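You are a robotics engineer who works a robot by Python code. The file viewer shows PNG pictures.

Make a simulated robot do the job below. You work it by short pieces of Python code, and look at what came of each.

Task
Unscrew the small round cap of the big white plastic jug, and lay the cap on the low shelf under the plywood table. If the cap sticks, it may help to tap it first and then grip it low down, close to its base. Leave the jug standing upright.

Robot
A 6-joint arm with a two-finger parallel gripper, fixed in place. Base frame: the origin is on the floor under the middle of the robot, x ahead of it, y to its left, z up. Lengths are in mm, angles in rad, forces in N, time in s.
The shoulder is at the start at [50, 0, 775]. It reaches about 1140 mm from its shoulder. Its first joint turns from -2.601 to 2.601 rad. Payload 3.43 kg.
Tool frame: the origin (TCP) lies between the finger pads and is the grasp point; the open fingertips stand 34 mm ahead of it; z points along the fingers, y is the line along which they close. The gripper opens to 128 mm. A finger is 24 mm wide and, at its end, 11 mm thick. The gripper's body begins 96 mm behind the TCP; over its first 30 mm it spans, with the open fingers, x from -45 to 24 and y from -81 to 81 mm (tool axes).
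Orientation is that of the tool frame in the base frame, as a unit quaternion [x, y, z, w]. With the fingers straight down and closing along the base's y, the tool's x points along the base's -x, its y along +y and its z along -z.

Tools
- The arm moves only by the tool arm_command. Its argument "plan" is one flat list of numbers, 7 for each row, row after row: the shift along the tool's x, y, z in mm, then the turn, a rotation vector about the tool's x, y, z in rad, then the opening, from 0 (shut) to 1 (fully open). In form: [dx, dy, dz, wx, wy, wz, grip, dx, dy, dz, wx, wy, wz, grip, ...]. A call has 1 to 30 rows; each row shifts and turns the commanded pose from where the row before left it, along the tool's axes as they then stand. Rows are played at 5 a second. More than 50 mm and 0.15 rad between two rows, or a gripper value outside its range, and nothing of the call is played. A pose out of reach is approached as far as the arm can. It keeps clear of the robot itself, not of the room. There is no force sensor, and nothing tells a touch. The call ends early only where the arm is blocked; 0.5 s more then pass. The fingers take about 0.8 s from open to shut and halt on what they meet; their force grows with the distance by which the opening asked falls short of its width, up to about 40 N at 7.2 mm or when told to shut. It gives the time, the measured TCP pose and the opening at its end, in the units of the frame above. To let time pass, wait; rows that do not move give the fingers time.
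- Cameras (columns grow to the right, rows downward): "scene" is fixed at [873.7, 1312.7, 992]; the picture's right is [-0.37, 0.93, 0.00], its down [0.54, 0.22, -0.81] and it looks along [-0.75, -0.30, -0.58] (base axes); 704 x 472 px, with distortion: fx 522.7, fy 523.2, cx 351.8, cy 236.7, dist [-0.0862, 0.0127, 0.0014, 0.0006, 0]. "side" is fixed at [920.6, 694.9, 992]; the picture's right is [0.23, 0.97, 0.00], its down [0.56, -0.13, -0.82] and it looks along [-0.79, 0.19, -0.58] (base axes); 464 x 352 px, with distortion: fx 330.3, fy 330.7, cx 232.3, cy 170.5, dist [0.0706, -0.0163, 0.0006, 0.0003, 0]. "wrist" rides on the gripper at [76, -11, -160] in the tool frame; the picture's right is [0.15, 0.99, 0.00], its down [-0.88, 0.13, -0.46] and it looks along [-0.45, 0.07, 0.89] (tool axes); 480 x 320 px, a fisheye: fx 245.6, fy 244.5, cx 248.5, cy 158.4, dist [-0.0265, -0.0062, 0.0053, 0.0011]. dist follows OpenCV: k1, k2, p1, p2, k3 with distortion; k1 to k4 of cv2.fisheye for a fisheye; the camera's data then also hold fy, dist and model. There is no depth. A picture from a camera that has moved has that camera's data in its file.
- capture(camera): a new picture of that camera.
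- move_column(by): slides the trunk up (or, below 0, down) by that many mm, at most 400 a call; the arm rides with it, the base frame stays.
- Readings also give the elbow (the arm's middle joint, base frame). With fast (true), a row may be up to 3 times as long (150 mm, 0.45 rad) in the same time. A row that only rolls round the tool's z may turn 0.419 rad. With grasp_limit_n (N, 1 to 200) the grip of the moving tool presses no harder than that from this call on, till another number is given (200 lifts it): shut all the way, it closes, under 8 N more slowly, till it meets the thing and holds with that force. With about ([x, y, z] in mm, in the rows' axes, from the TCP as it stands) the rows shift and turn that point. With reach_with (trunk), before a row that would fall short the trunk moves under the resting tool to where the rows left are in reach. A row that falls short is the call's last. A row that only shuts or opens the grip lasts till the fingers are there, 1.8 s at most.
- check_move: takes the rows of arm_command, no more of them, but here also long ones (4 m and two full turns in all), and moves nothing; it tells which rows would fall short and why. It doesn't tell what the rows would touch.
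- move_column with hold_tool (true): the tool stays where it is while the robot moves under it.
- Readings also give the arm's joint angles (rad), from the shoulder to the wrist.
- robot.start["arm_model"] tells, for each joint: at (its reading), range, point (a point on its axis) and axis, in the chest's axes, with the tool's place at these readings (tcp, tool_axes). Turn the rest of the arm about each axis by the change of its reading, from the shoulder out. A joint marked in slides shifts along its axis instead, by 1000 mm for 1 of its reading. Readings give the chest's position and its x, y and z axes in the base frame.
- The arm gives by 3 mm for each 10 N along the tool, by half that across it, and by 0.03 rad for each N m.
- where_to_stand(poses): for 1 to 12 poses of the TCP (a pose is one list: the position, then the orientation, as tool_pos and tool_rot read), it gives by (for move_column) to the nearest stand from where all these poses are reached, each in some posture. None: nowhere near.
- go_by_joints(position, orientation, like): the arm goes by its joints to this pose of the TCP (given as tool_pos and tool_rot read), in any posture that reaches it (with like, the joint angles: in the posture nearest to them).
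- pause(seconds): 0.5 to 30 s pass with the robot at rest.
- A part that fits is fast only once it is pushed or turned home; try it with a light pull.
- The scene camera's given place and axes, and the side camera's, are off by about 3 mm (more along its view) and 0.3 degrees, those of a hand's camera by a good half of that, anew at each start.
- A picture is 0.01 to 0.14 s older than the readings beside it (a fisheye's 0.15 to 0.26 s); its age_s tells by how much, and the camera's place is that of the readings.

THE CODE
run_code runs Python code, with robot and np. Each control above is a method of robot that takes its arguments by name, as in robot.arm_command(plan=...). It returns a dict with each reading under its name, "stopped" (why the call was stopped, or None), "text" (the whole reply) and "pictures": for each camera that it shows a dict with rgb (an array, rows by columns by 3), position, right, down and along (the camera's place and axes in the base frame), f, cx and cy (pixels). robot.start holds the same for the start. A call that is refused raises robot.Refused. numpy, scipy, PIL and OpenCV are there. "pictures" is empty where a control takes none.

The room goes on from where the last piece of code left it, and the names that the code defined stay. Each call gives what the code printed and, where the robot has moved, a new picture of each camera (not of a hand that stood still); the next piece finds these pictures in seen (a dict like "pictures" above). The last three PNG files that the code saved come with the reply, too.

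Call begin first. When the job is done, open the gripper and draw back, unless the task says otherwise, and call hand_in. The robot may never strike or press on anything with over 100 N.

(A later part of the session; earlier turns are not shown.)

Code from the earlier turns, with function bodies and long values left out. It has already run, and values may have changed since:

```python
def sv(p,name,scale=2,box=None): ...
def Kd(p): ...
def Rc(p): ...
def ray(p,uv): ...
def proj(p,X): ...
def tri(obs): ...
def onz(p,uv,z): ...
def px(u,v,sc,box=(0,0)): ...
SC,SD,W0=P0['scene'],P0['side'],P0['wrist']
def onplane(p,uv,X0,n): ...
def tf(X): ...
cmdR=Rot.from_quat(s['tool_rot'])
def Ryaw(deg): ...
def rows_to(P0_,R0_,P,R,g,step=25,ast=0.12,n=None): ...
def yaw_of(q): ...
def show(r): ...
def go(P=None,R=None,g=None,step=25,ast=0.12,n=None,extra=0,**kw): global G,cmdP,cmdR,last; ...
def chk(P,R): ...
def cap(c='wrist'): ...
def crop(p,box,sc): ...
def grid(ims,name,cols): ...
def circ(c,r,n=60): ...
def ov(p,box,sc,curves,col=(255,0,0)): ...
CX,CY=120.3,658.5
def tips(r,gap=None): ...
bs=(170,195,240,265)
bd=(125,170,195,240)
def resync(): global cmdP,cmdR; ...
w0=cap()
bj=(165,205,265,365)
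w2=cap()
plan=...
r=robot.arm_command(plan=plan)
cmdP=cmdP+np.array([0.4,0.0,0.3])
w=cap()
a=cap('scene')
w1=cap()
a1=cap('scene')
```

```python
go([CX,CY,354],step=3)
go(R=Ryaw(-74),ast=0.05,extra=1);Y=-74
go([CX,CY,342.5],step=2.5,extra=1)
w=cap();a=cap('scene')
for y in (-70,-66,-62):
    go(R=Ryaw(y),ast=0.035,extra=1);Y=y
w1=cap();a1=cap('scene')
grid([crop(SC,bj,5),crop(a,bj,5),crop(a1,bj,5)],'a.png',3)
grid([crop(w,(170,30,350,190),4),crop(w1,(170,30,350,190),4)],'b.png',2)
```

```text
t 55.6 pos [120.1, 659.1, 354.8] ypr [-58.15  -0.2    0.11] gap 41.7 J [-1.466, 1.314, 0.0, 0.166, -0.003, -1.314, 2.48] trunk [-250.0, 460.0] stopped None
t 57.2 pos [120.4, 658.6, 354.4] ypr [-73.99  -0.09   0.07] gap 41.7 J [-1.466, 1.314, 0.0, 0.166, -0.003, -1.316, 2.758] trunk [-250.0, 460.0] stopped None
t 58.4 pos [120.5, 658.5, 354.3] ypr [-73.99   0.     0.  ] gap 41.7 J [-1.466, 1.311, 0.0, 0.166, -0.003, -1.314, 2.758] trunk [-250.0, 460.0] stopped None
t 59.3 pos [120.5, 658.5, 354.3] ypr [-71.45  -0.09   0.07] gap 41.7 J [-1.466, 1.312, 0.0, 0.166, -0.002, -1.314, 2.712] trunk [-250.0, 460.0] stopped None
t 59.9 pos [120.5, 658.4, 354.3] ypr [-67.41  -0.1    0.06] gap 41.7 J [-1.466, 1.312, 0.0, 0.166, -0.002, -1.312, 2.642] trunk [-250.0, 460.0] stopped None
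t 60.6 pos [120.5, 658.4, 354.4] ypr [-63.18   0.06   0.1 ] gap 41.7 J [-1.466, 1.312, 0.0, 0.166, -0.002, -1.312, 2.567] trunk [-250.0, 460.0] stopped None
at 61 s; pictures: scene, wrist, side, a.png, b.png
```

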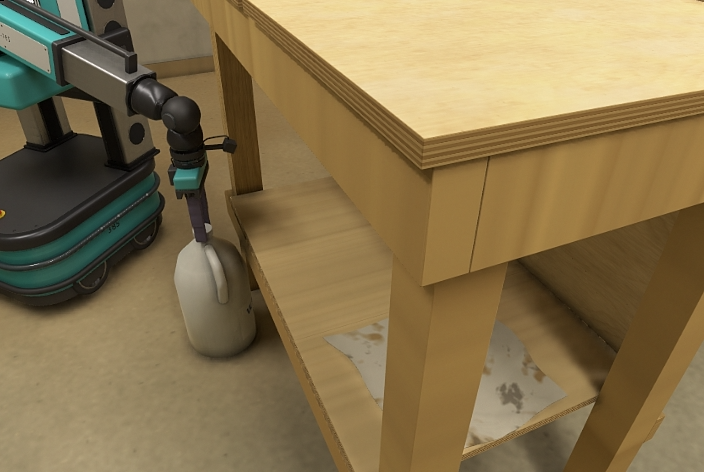

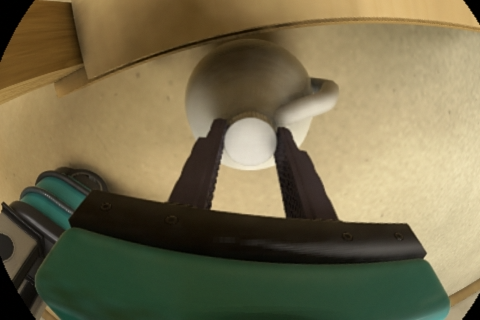

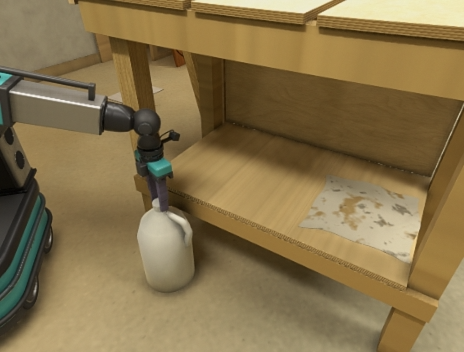

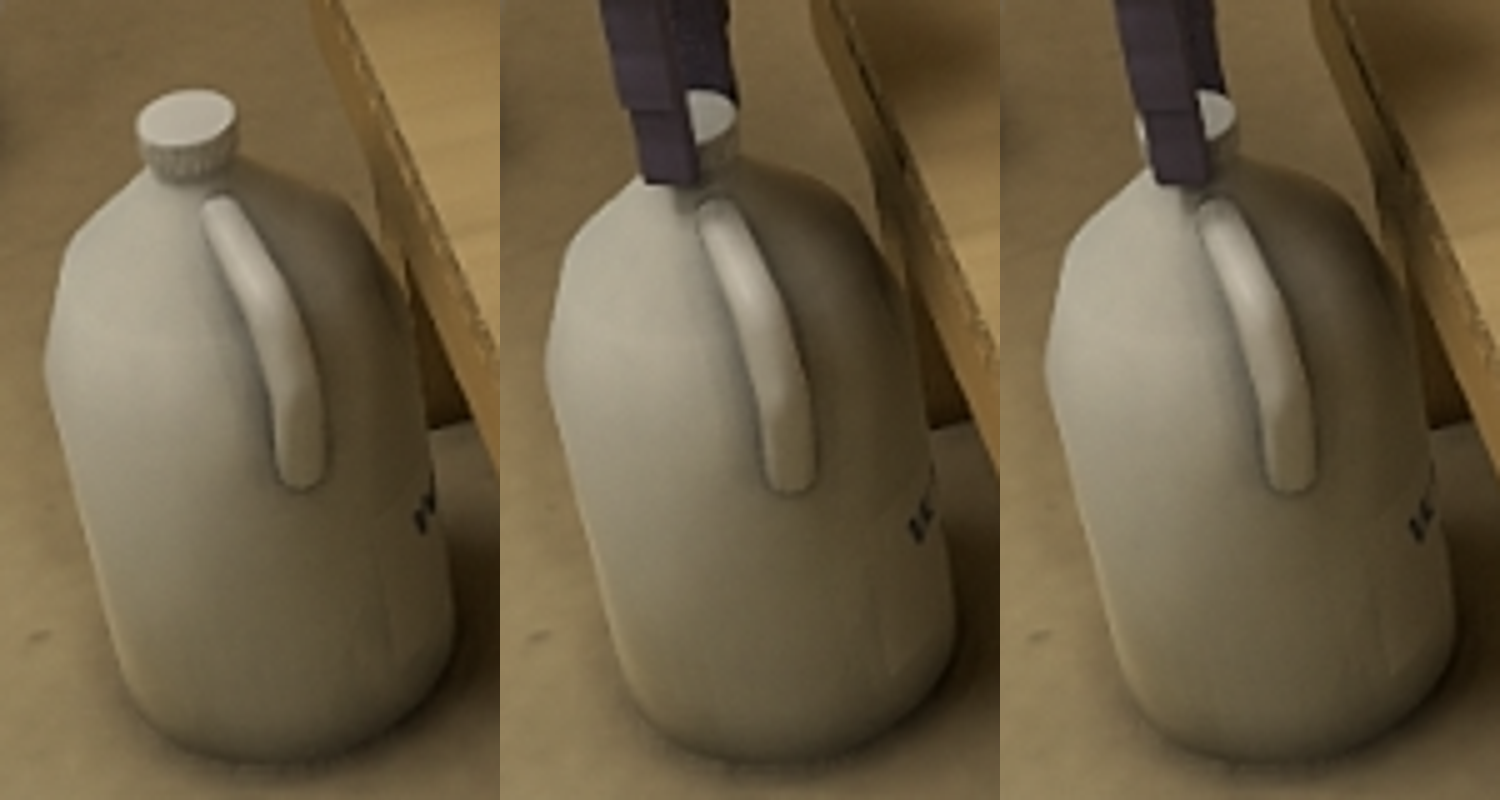

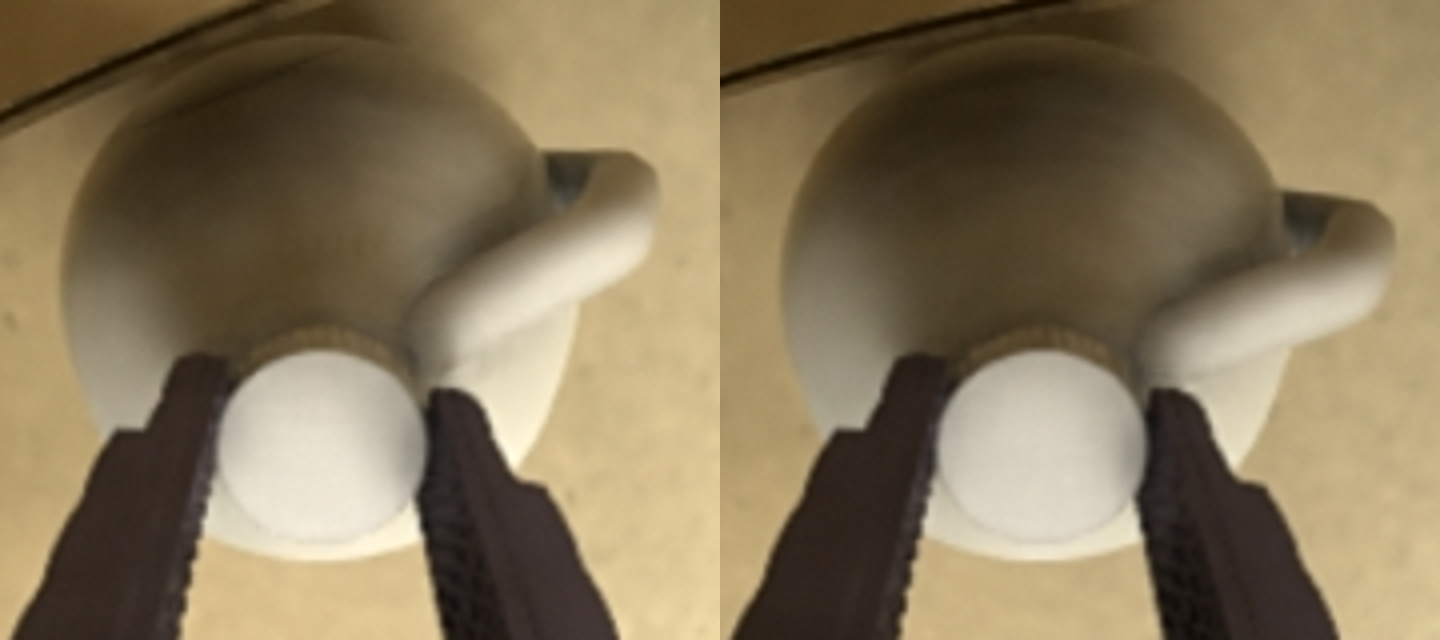

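```python
for y in (-54,-44,-30):
    r=go(R=Ryaw(y),ast=0.06,extra=1);Y=y;print('   lag',y-yaw_of(r['tool_rot'])[0])
w2=cap();a2=cap('scene')
grid([crop(SC,bj,5),crop(a1,bj,5),crop(a2,bj,5)],'a.png',3)
grid([crop(w1,(200,90,300,190),7),crop(w2,(200,90,300,190),7)],'b.png',2)
```

```text
t 61.7 pos [120.4, 658.3, 354.5] ypr [-54.77   0.05   0.1 ] gap 41.7 J [-1.466, 1.312, 0.0, 0.166, -0.002, -1.312, 2.423] trunk [-250.0, 460.0] stopped None
   lag 0.7698943675725758
t 62.5 pos [120.3, 658.2, 354.6] ypr [-44.56  -0.06   0.15] gap 41.7 J [-1.466, 1.312, 0.0, 0.166, -0.002, -1.311, 2.244] trunk [-250.0, 460.0] stopped None
   lag 0.5608237784688015
t 63.9 pos [120.1, 658.1, 354.7] ypr [-30.27  -0.08   0.14] gap 41.7 J [-1.466, 1.312, 0.0, 0.164, -0.002, -1.311, 1.997] trunk [-250.0, 460.0] stopped None
   lag 0.26904907793766597
at 64 s; pictures: scene, wrist, side, a.png, b.png
```

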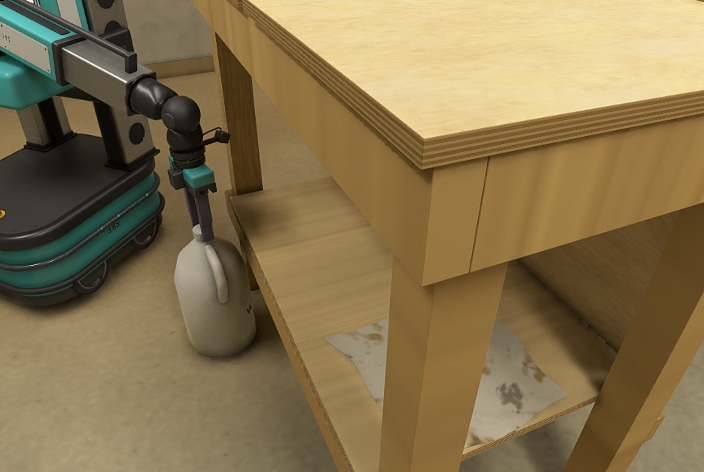

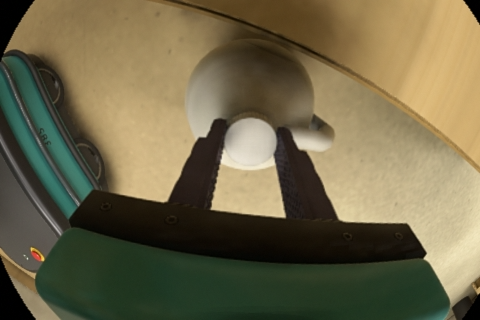

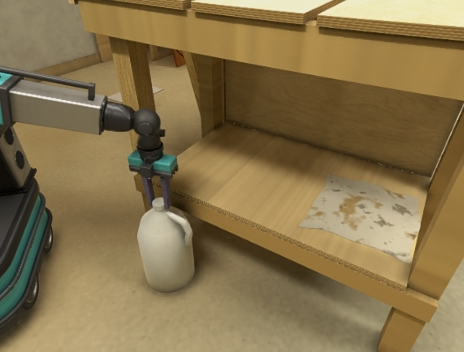

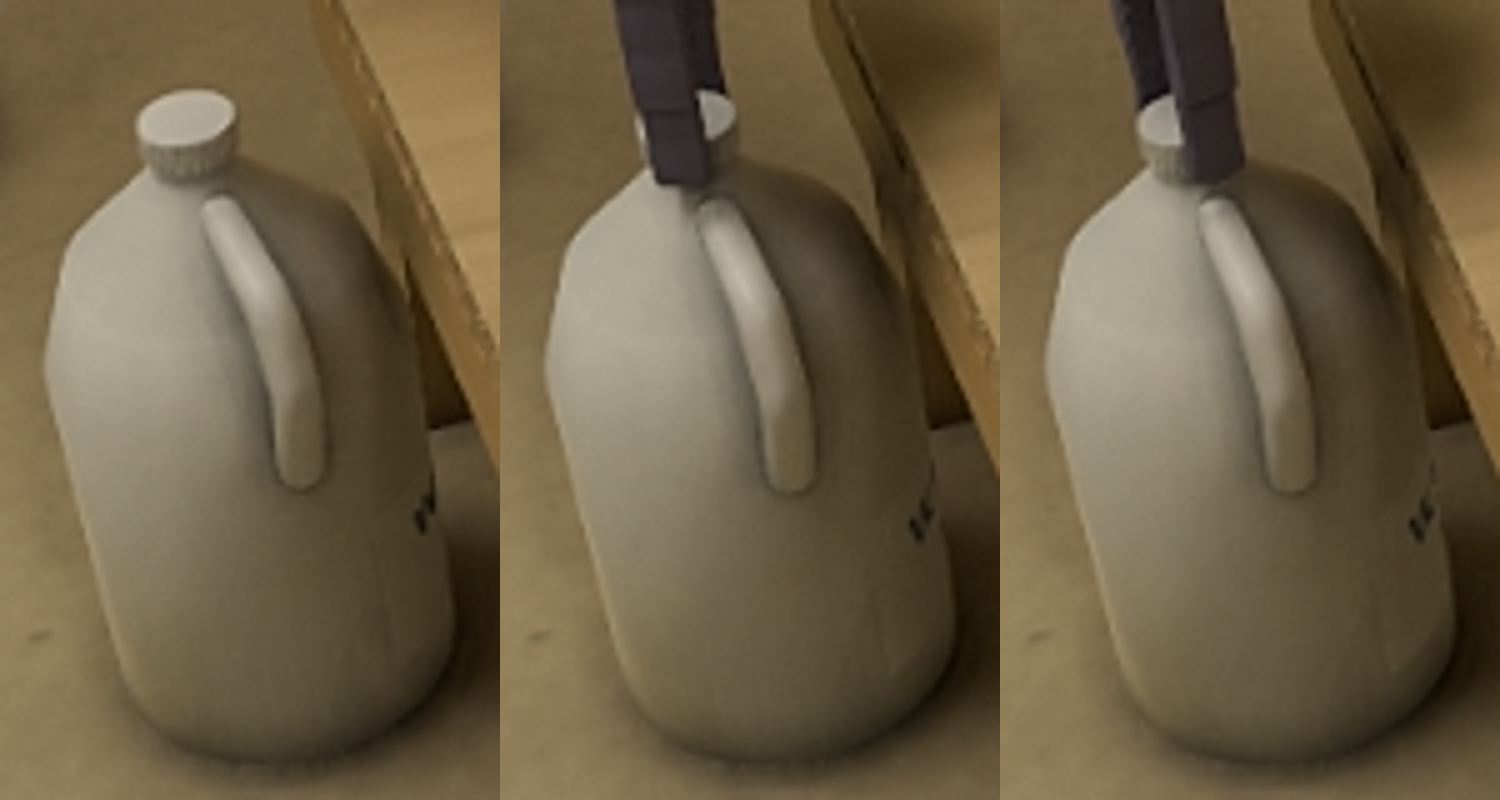

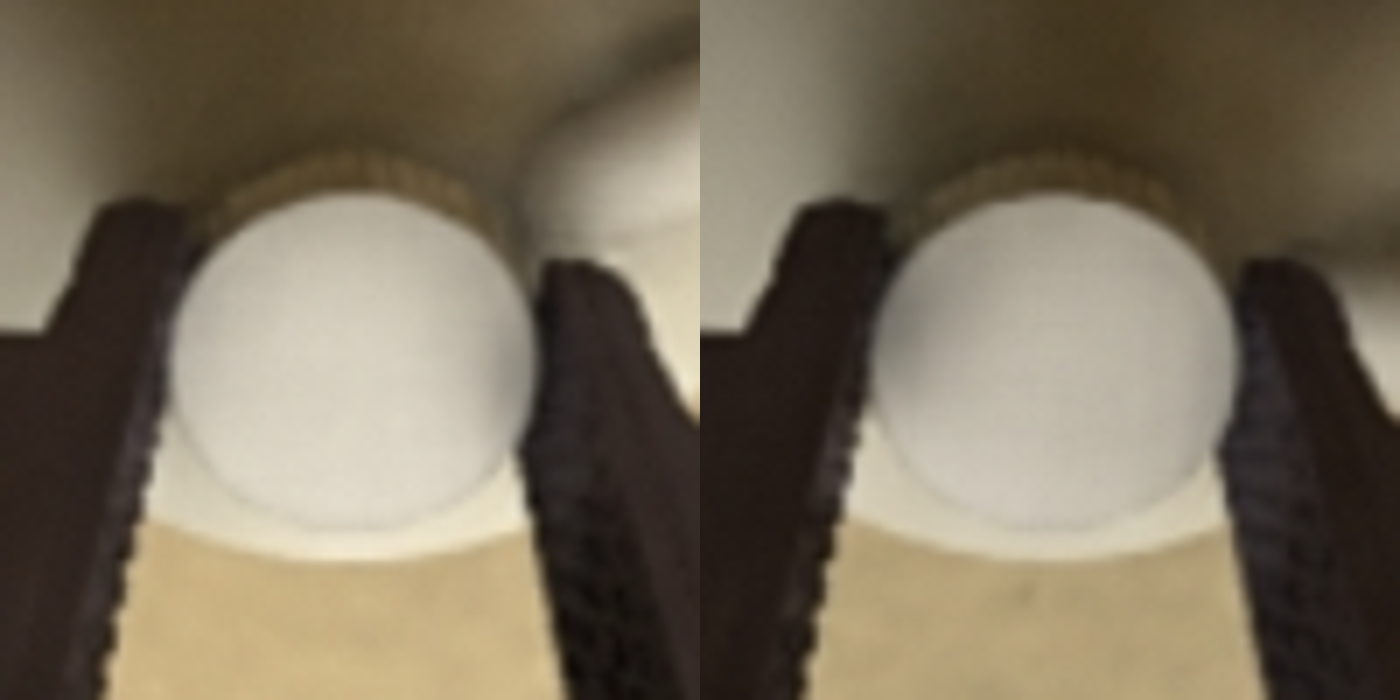

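```python
go([CX,CY,351.5],step=3)
for y in (15,60,105,150,195,240):
    zc=351.5+(y+30)/360*3
    r=go([CX,CY,zc],R=Ryaw(y),ast=0.1,extra=1);Y=y;print('   lag',(y-yaw_of(r['tool_rot'])[0]+180)%360-180,'dz',r['tool_pos'][2]-zc)
    if r['stopped']: break
w2=cap();a2=cap('scene')
grid([crop(SC,bj,5),crop(a1,bj,5),crop(a2,bj,5)],'a.png',3)
grid([crop(w1,(200,90,300,190),7),crop(w2,(200,90,300,190),7)],'b.png',2)
```

```text
t 64.8 pos [120.3, 657.7, 354.3] ypr [-30.16  -0.16   0.28] gap 41.7 J [-1.466, 1.314, 0.0, 0.164, -0.002, -1.312, 1.993] trunk [-250.0, 460.0] stopped None
t 66.8 pos [121.1, 658.7, 355.0] ypr [14.7  -0.23 -0.03] gap 41.7 J [-1.466, 1.314, 0.0, 0.164, -0.003, -1.312, 1.21] trunk [-250.0, 460.0] stopped None
   lag 0.2951831305927328 dz 3.125
t 68.8 pos [121.1, 659.1, 355.4] ypr [59.84 -0.16  0.04] gap 41.7 J [-1.464, 1.314, 0.0, 0.166, 0.0, -1.314, 0.421] trunk [-250.0, 460.0] stopped None
   lag 0.15508354809665548 dz 3.1499999999999773
t 70.7 pos [120.5, 658.3, 356.6] ypr [104.7   -0.32  -0.04] gap 41.7 J [-1.463, 1.316, 0.0, 0.164, 0.002, -1.312, -0.365] trunk [-250.0, 460.0] stopped None
   lag 0.2977165889360549 dz 3.9750000000000227
t 72.6 pos [121.4, 659.1, 357.8] ypr [149.73   0.03   0.11] gap 41.7 J [-1.464, 1.316, 0.0, 0.166, 0.0, -1.319, -1.148] trunk [-250.0, 460.0] stopped None
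   lag 0.26892114474452455 dz 4.800000000000011
t 74.6 pos [118.6, 657.0, 358.1] ypr [-165.18   -0.23   -0.03] gap 41.7 J [-1.464, 1.316, 0.0, 0.164, 0.005, -1.318, -1.937] trunk [-250.0, 460.0] stopped None
   lag 0.18157335607293135 dz 4.725000000000023
t 76.5 pos [118.5, 657.1, 358.1] ypr [-120.25   -0.16    0.04] gap 41.7 J [-1.464, 1.316, 0.0, 0.164, 0.002, -1.319, -2.721] trunk [-250.0, 460.0] stopped None
   lag 0.2544156616127111 dz 4.350000000000023
at 76 s; pictures: scene, wrist, side, a.png, b.png
```

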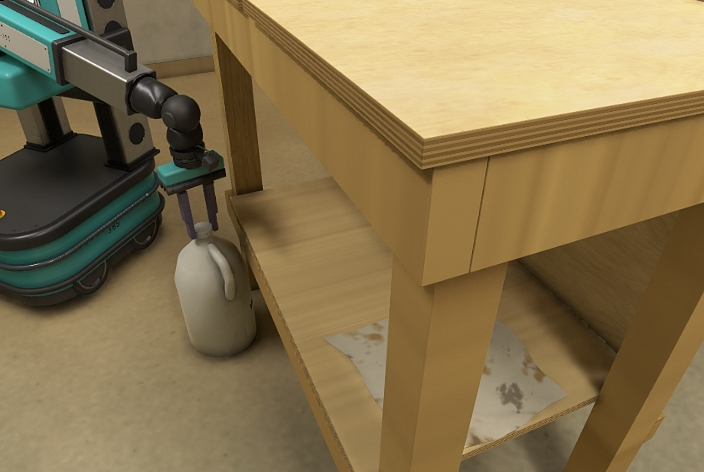

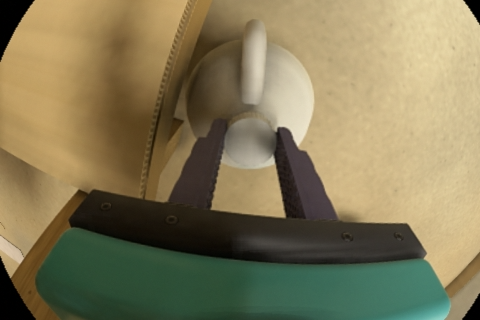

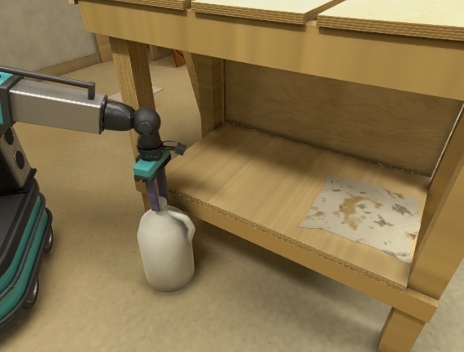

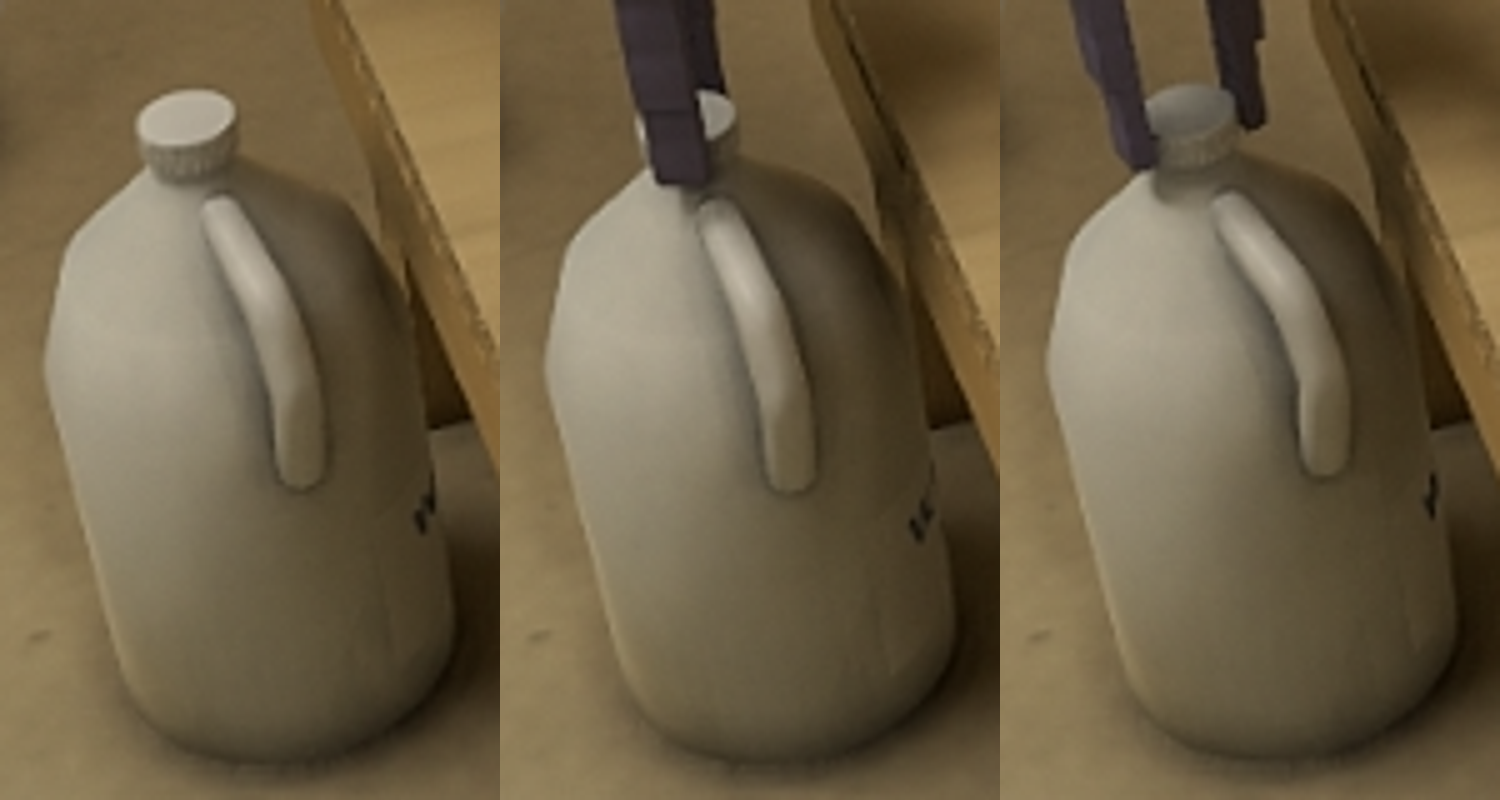

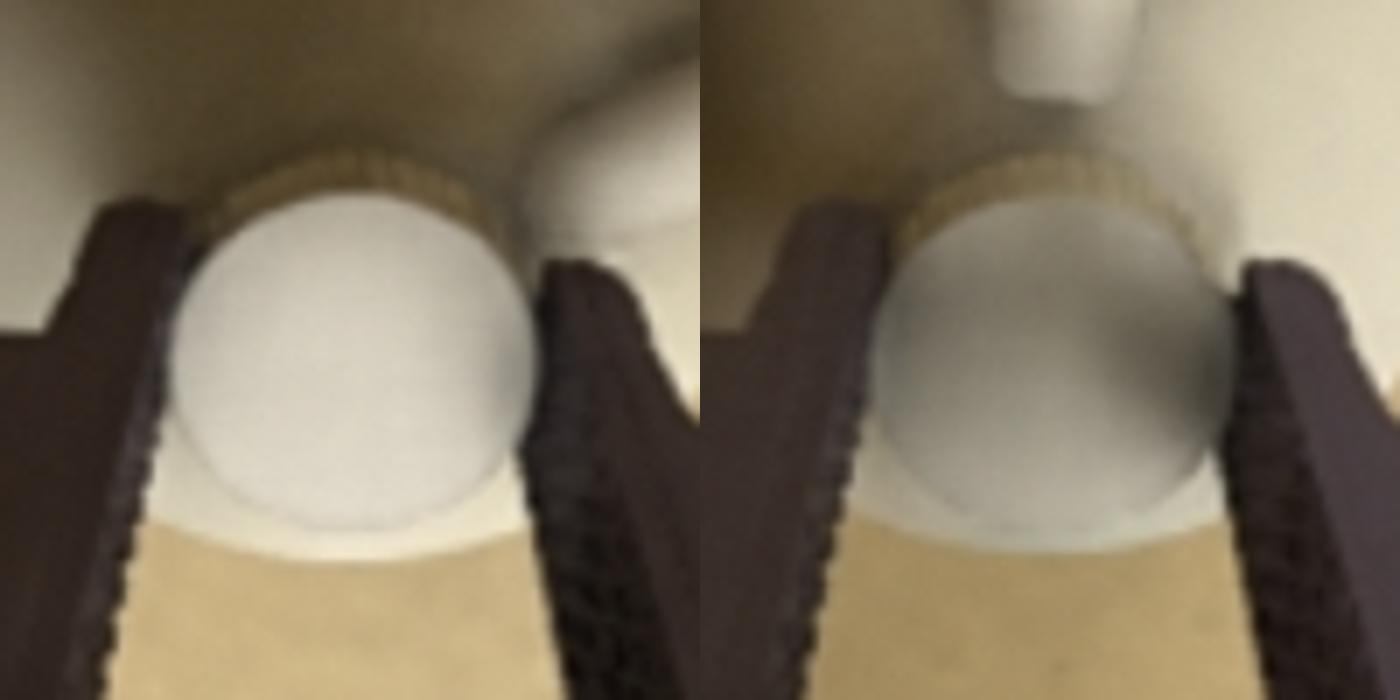

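```python
go([CX,CY,358],step=2,extra=1)
a1=cap('scene');w1=cap()
go([CX,CY,364],step=2,extra=1)
a2=cap('scene');w2=cap()
grid([crop(SC,bj,5),crop(a1,bj,5),crop(a2,bj,5)],'a.png',3)
grid([crop(w1,(170,10,350,190),4),crop(w2,(170,10,350,190),4)],'b.png',2)
```

```text
t 77.3 pos [118.5, 656.8, 358.2] ypr [-120.16   -0.06    0.1 ] gap 41.7 J [-1.466, 1.318, 0.0, 0.164, 0.002, -1.319, -2.723] trunk [-250.0, 460.0] stopped None
t 78.2 pos [120.8, 658.4, 361.0] ypr [-120.     -0.16    0.04] gap 41.7 J [-1.464, 1.325, 0.0, 0.164, 0.002, -1.328, -2.724] trunk [-250.0, 460.0] stopped None
at 78 s; pictures: scene, wrist, side, a.png, b.png
```

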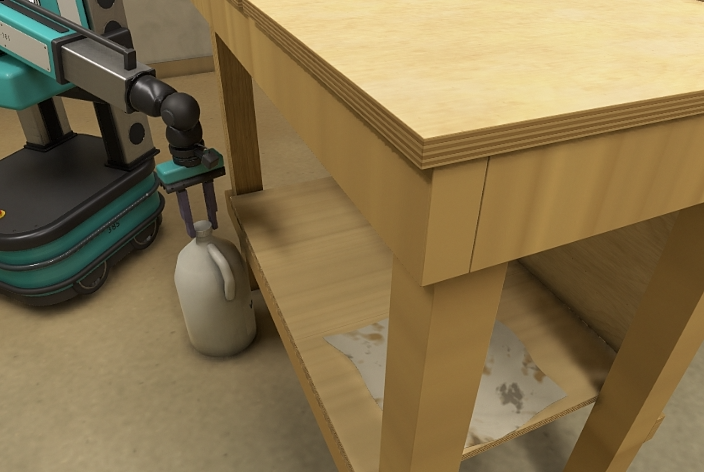

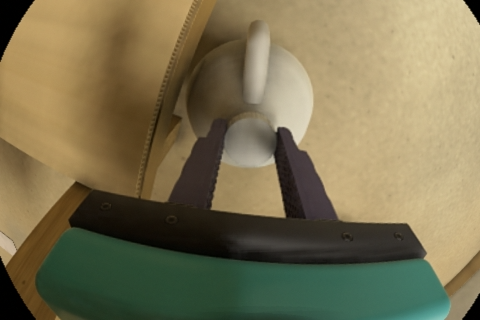

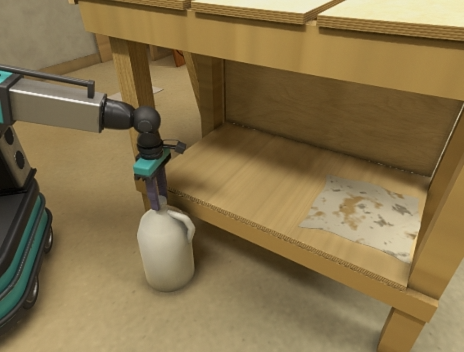

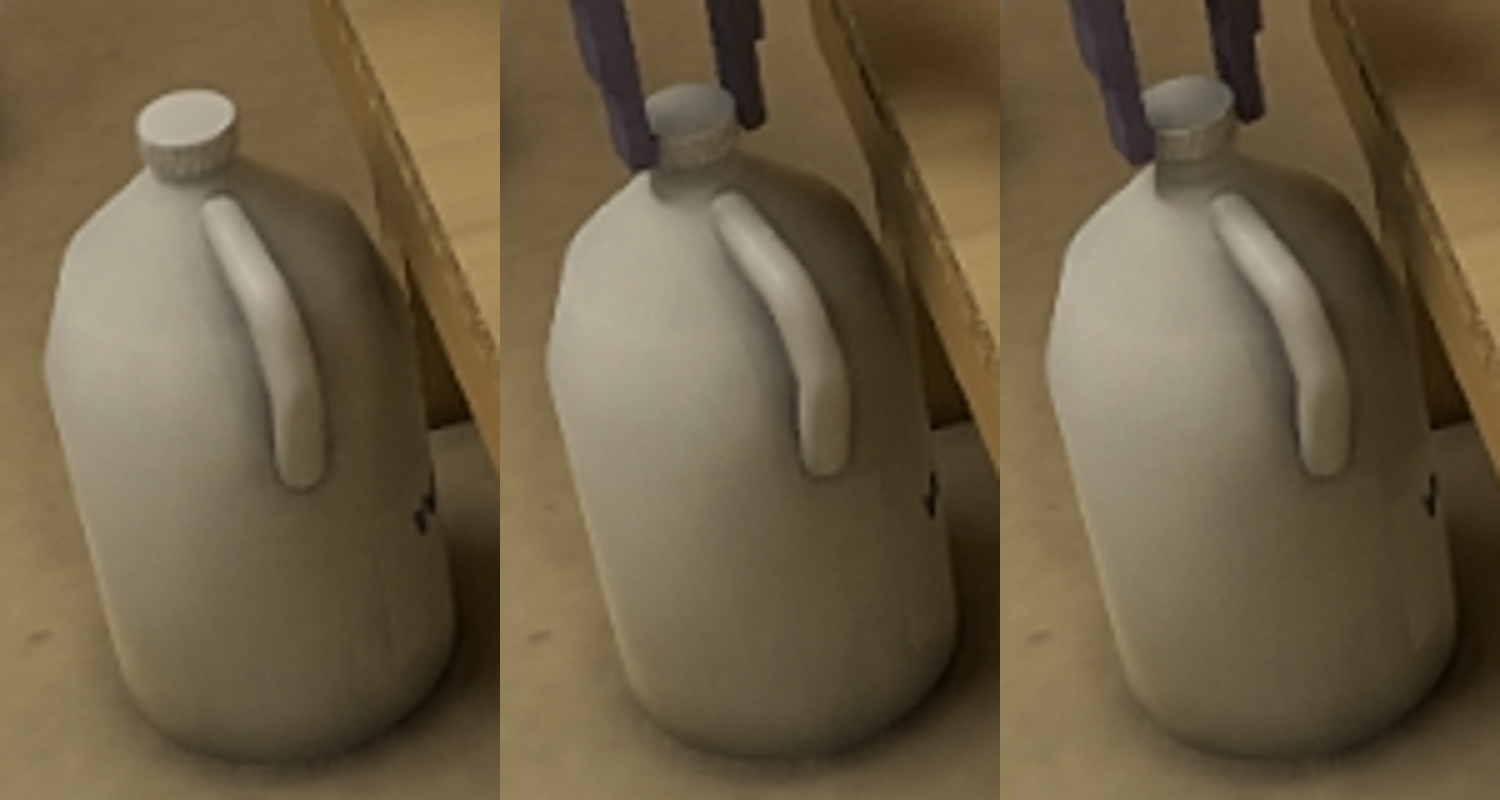

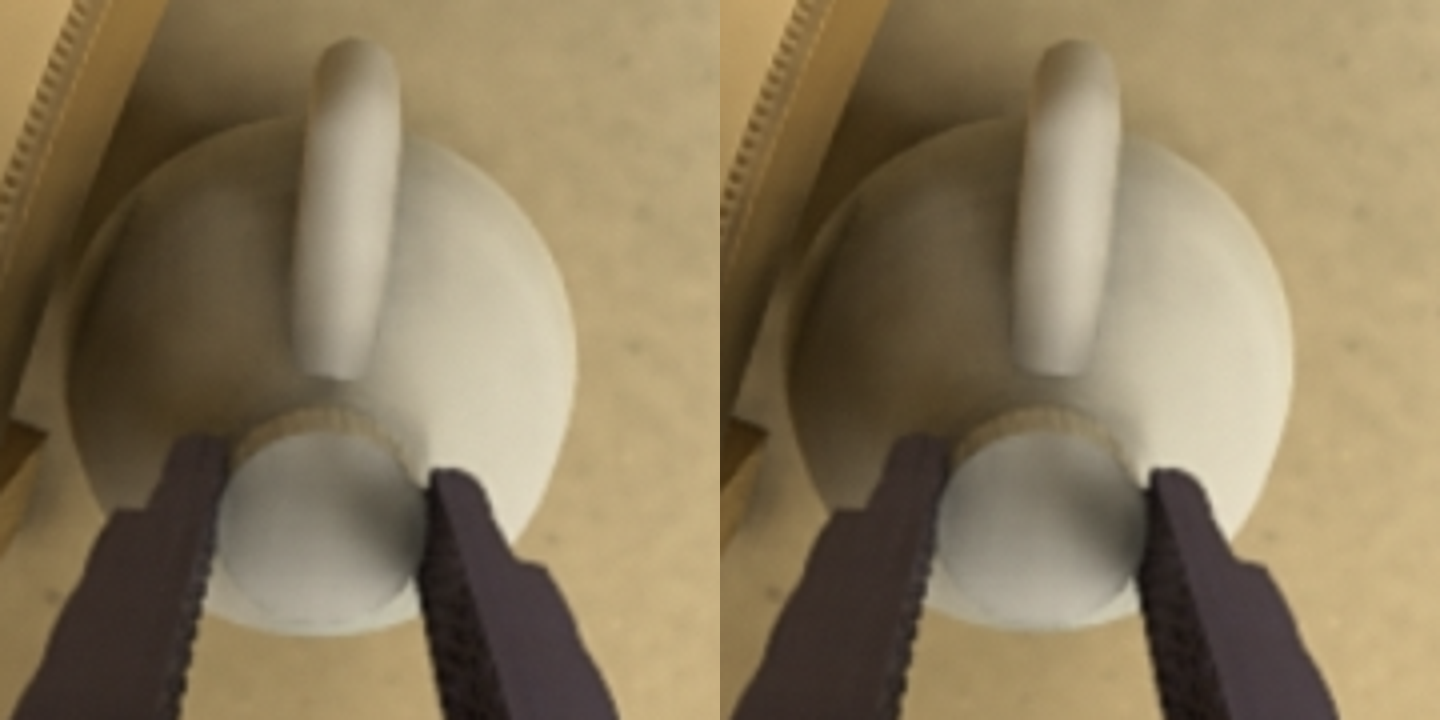

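```python
go([CX,CY,370],step=2,extra=1)
a3=cap('scene');w3=cap()
grid([crop(a1,bj,5),crop(a2,bj,5),crop(a3,bj,5)],'a.png',3)
grid([crop(w2,(170,10,350,190),4),crop(w3,(170,10,350,190),4)],'b.png',2)
```

```text
t 79.2 pos [120.7, 657.3, 367.4] ypr [-120.     -0.16    0.04] gap 41.7 J [-1.464, 1.332, 0.0, 0.162, 0.002, -1.335, -2.724] trunk [-250.0, 460.0] stopped None
at 79 s; pictures: scene, wrist, side, a.png, b.png
```

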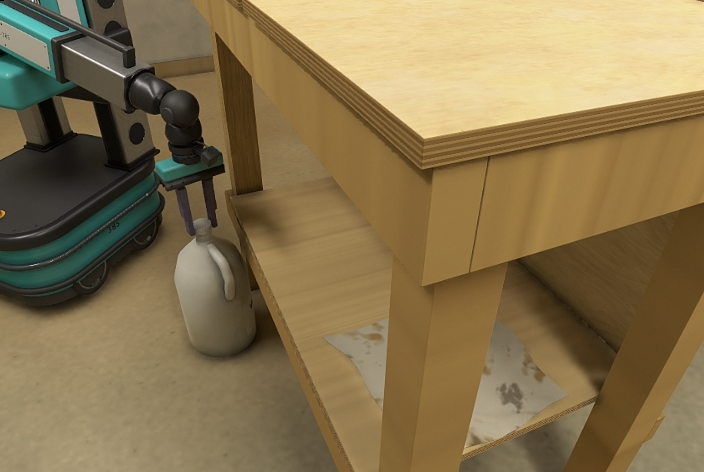

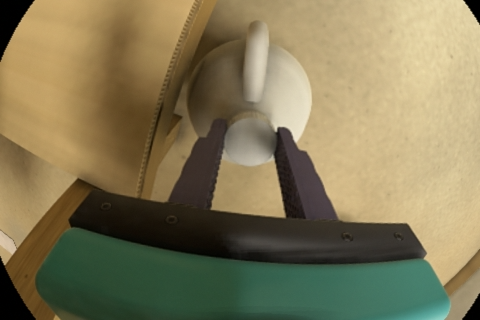

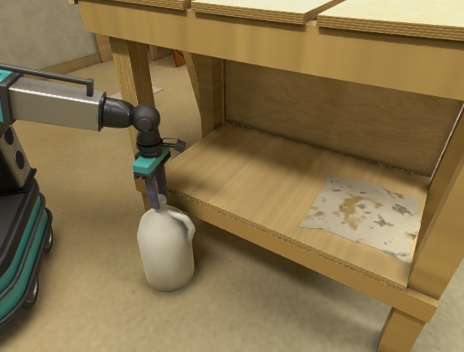

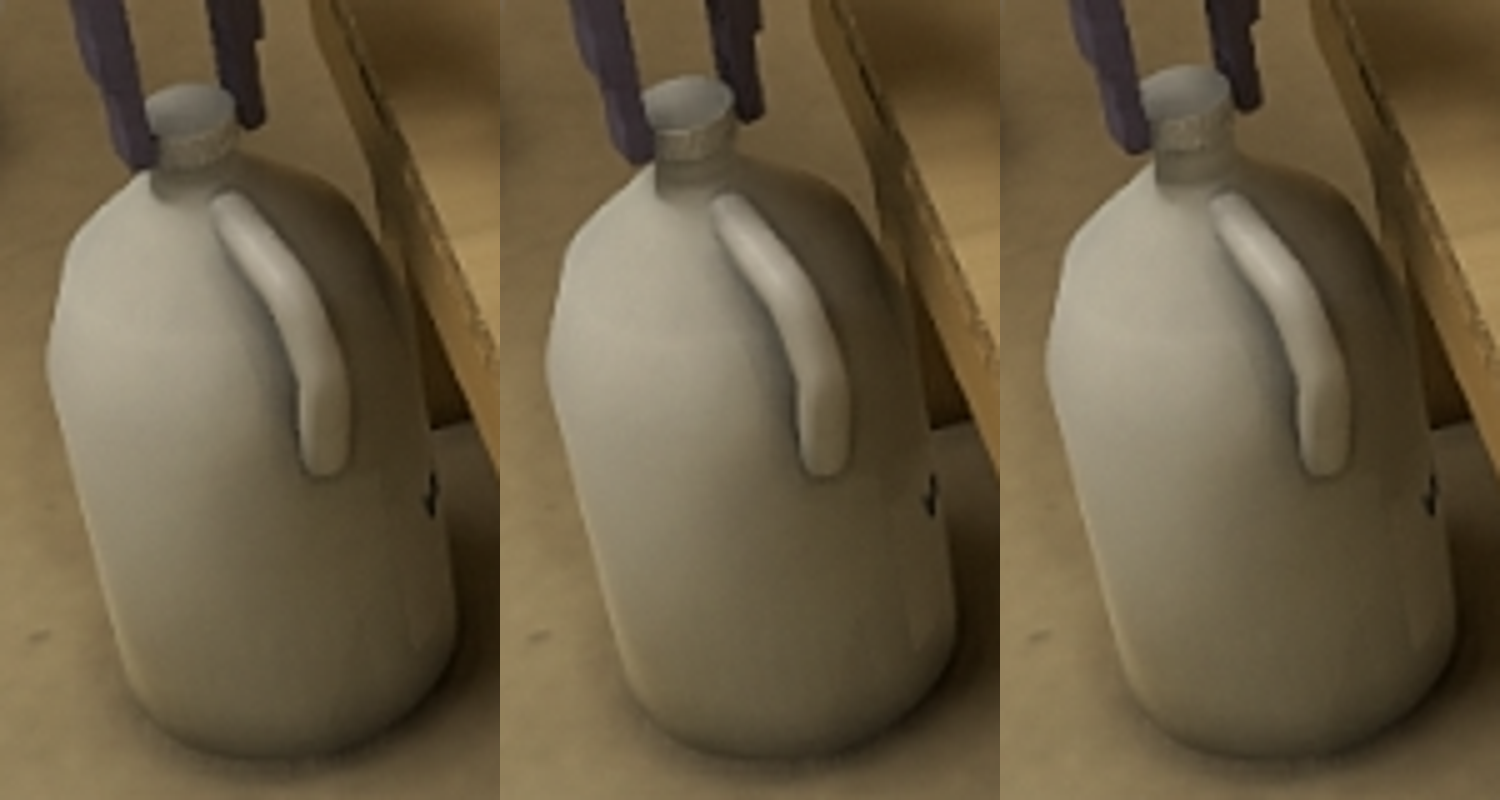

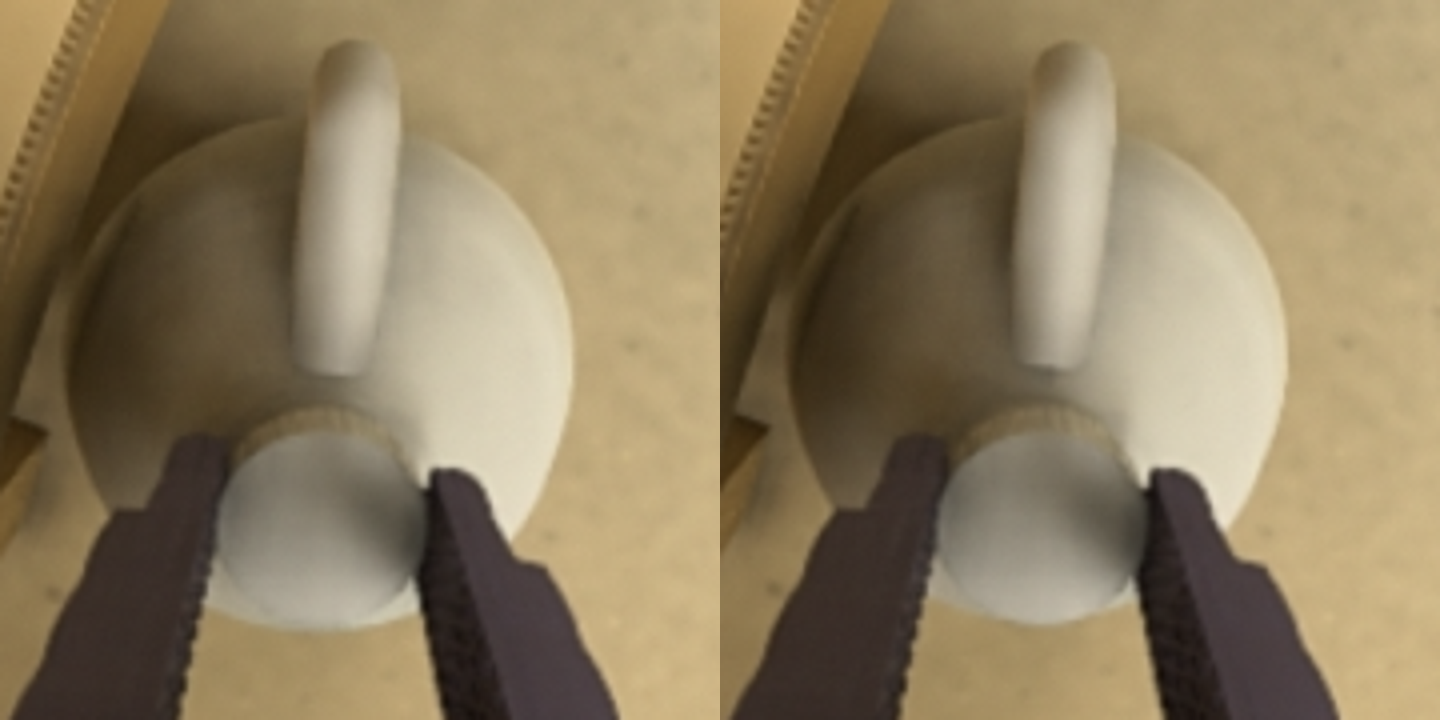

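```python
go([CX,CY,382],step=3)
go([CX,CY,402],step=8,extra=1)
a3=cap('scene');b3=cap('side')
grid([crop(a3,bs,10),crop(b3,bd,10)],'a.png',2)
T=np.array([72,835.])
print(tf(np.array([*T,320])))
chk([*T,400],cmdR);chk([*T,350],cmdR)
q=list(cmdR.as_quat())
print(robot.where_to_stand(poses=[[*T,400]+q,[*T,350]+q,[CX,CY,400]+q]))
```

```text
t 80.3 pos [118.8, 658.2, 380.0] ypr [-120.     -0.16    0.04] gap 41.7 J [-1.464, 1.349, 0.0, 0.159, 0.0, -1.353, -2.724] trunk [-250.0, 460.0] stopped None
t 81.3 pos [120.7, 658.6, 400.3] ypr [-120.     -0.16    0.04] gap 41.7 J [-1.463, 1.379, 0.0, 0.155, 0.002, -1.382, -2.726] trunk [-250.0, 460.0] stopped None
[223.27  73.89 320.  ]
every row is in reach
every row is in reach
{'stopped': None, 'text': 'by: -100.0', 'by': -100.0, 'pictures': {}}
at 81 s; pictures: scene, wrist, side, a.png
```

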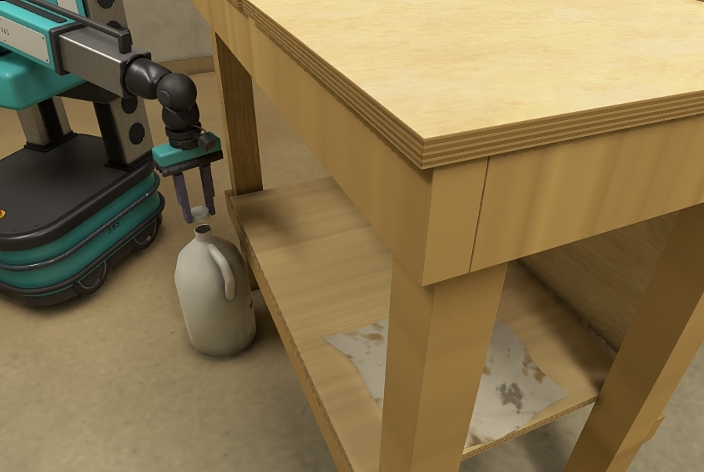

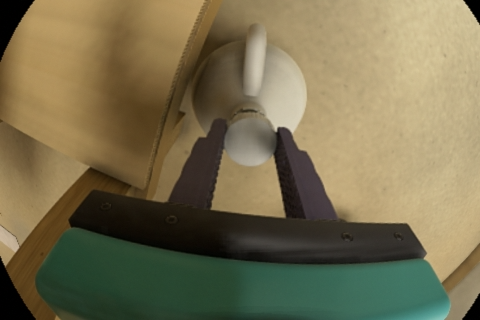

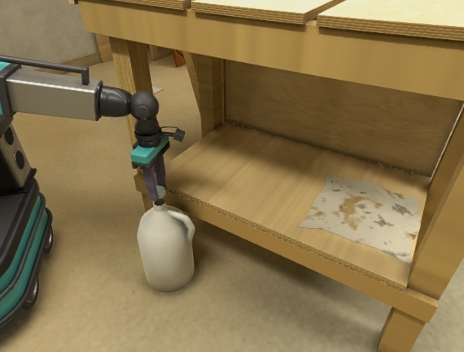

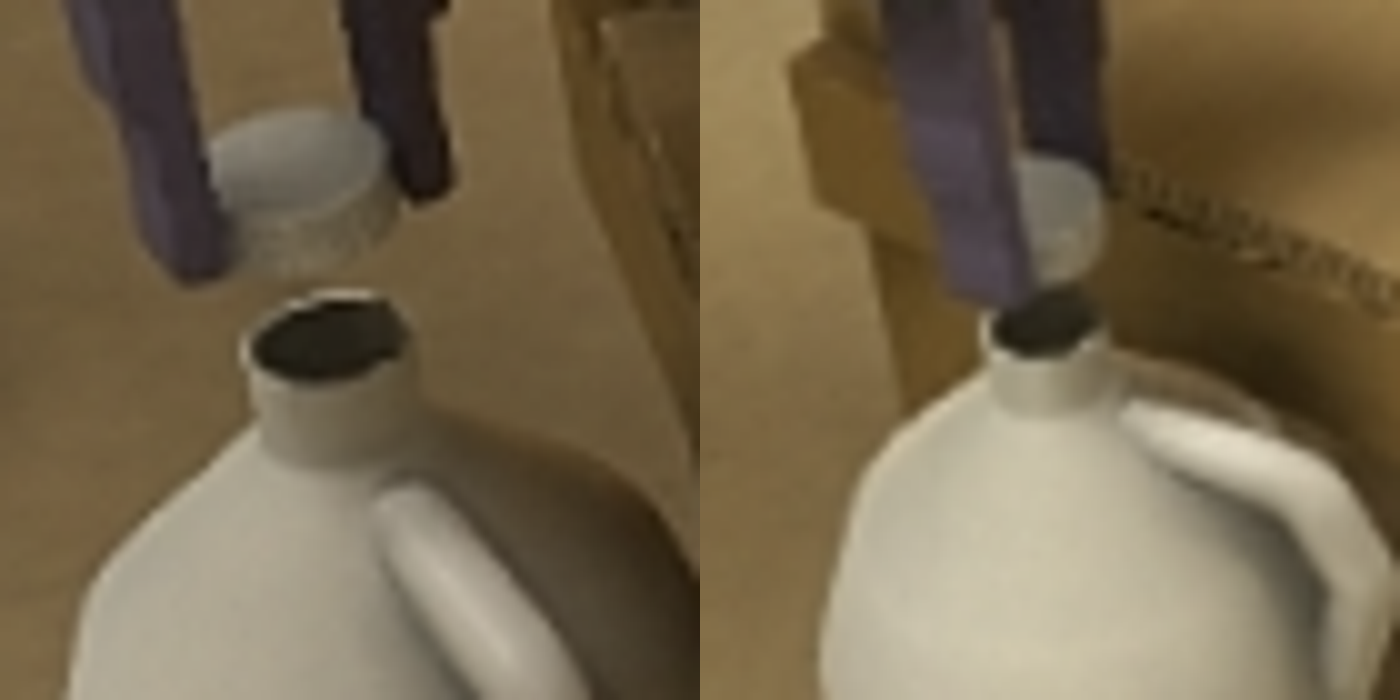

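```python
go([100,740,392],step=15,extra=1)
b3=cap('side');sv(b3,'b.png',3)
go([72,835,385],step=15,extra=1)
b4=cap('side');sv(b4,'a.png',3)
```

```text
t 82.8 pos [101.1, 740.1, 390.1] ypr [-120.     -0.21    0.14] gap 41.7 J [-1.503, 1.386, 0.0, 0.236, 0.0, -1.389, -2.686] trunk [-250.0, 460.0] stopped None
t 84.6 pos [73.1, 836.0, 381.5] ypr [-120.     -0.21    0.14] gap 41.7 J [-1.543, 1.398, 0.0, 0.33, 0.0, -1.401, -2.646] trunk [-250.0, 460.0] stopped None
at 85 s; pictures: scene, wrist, side, b.png, a.png
```

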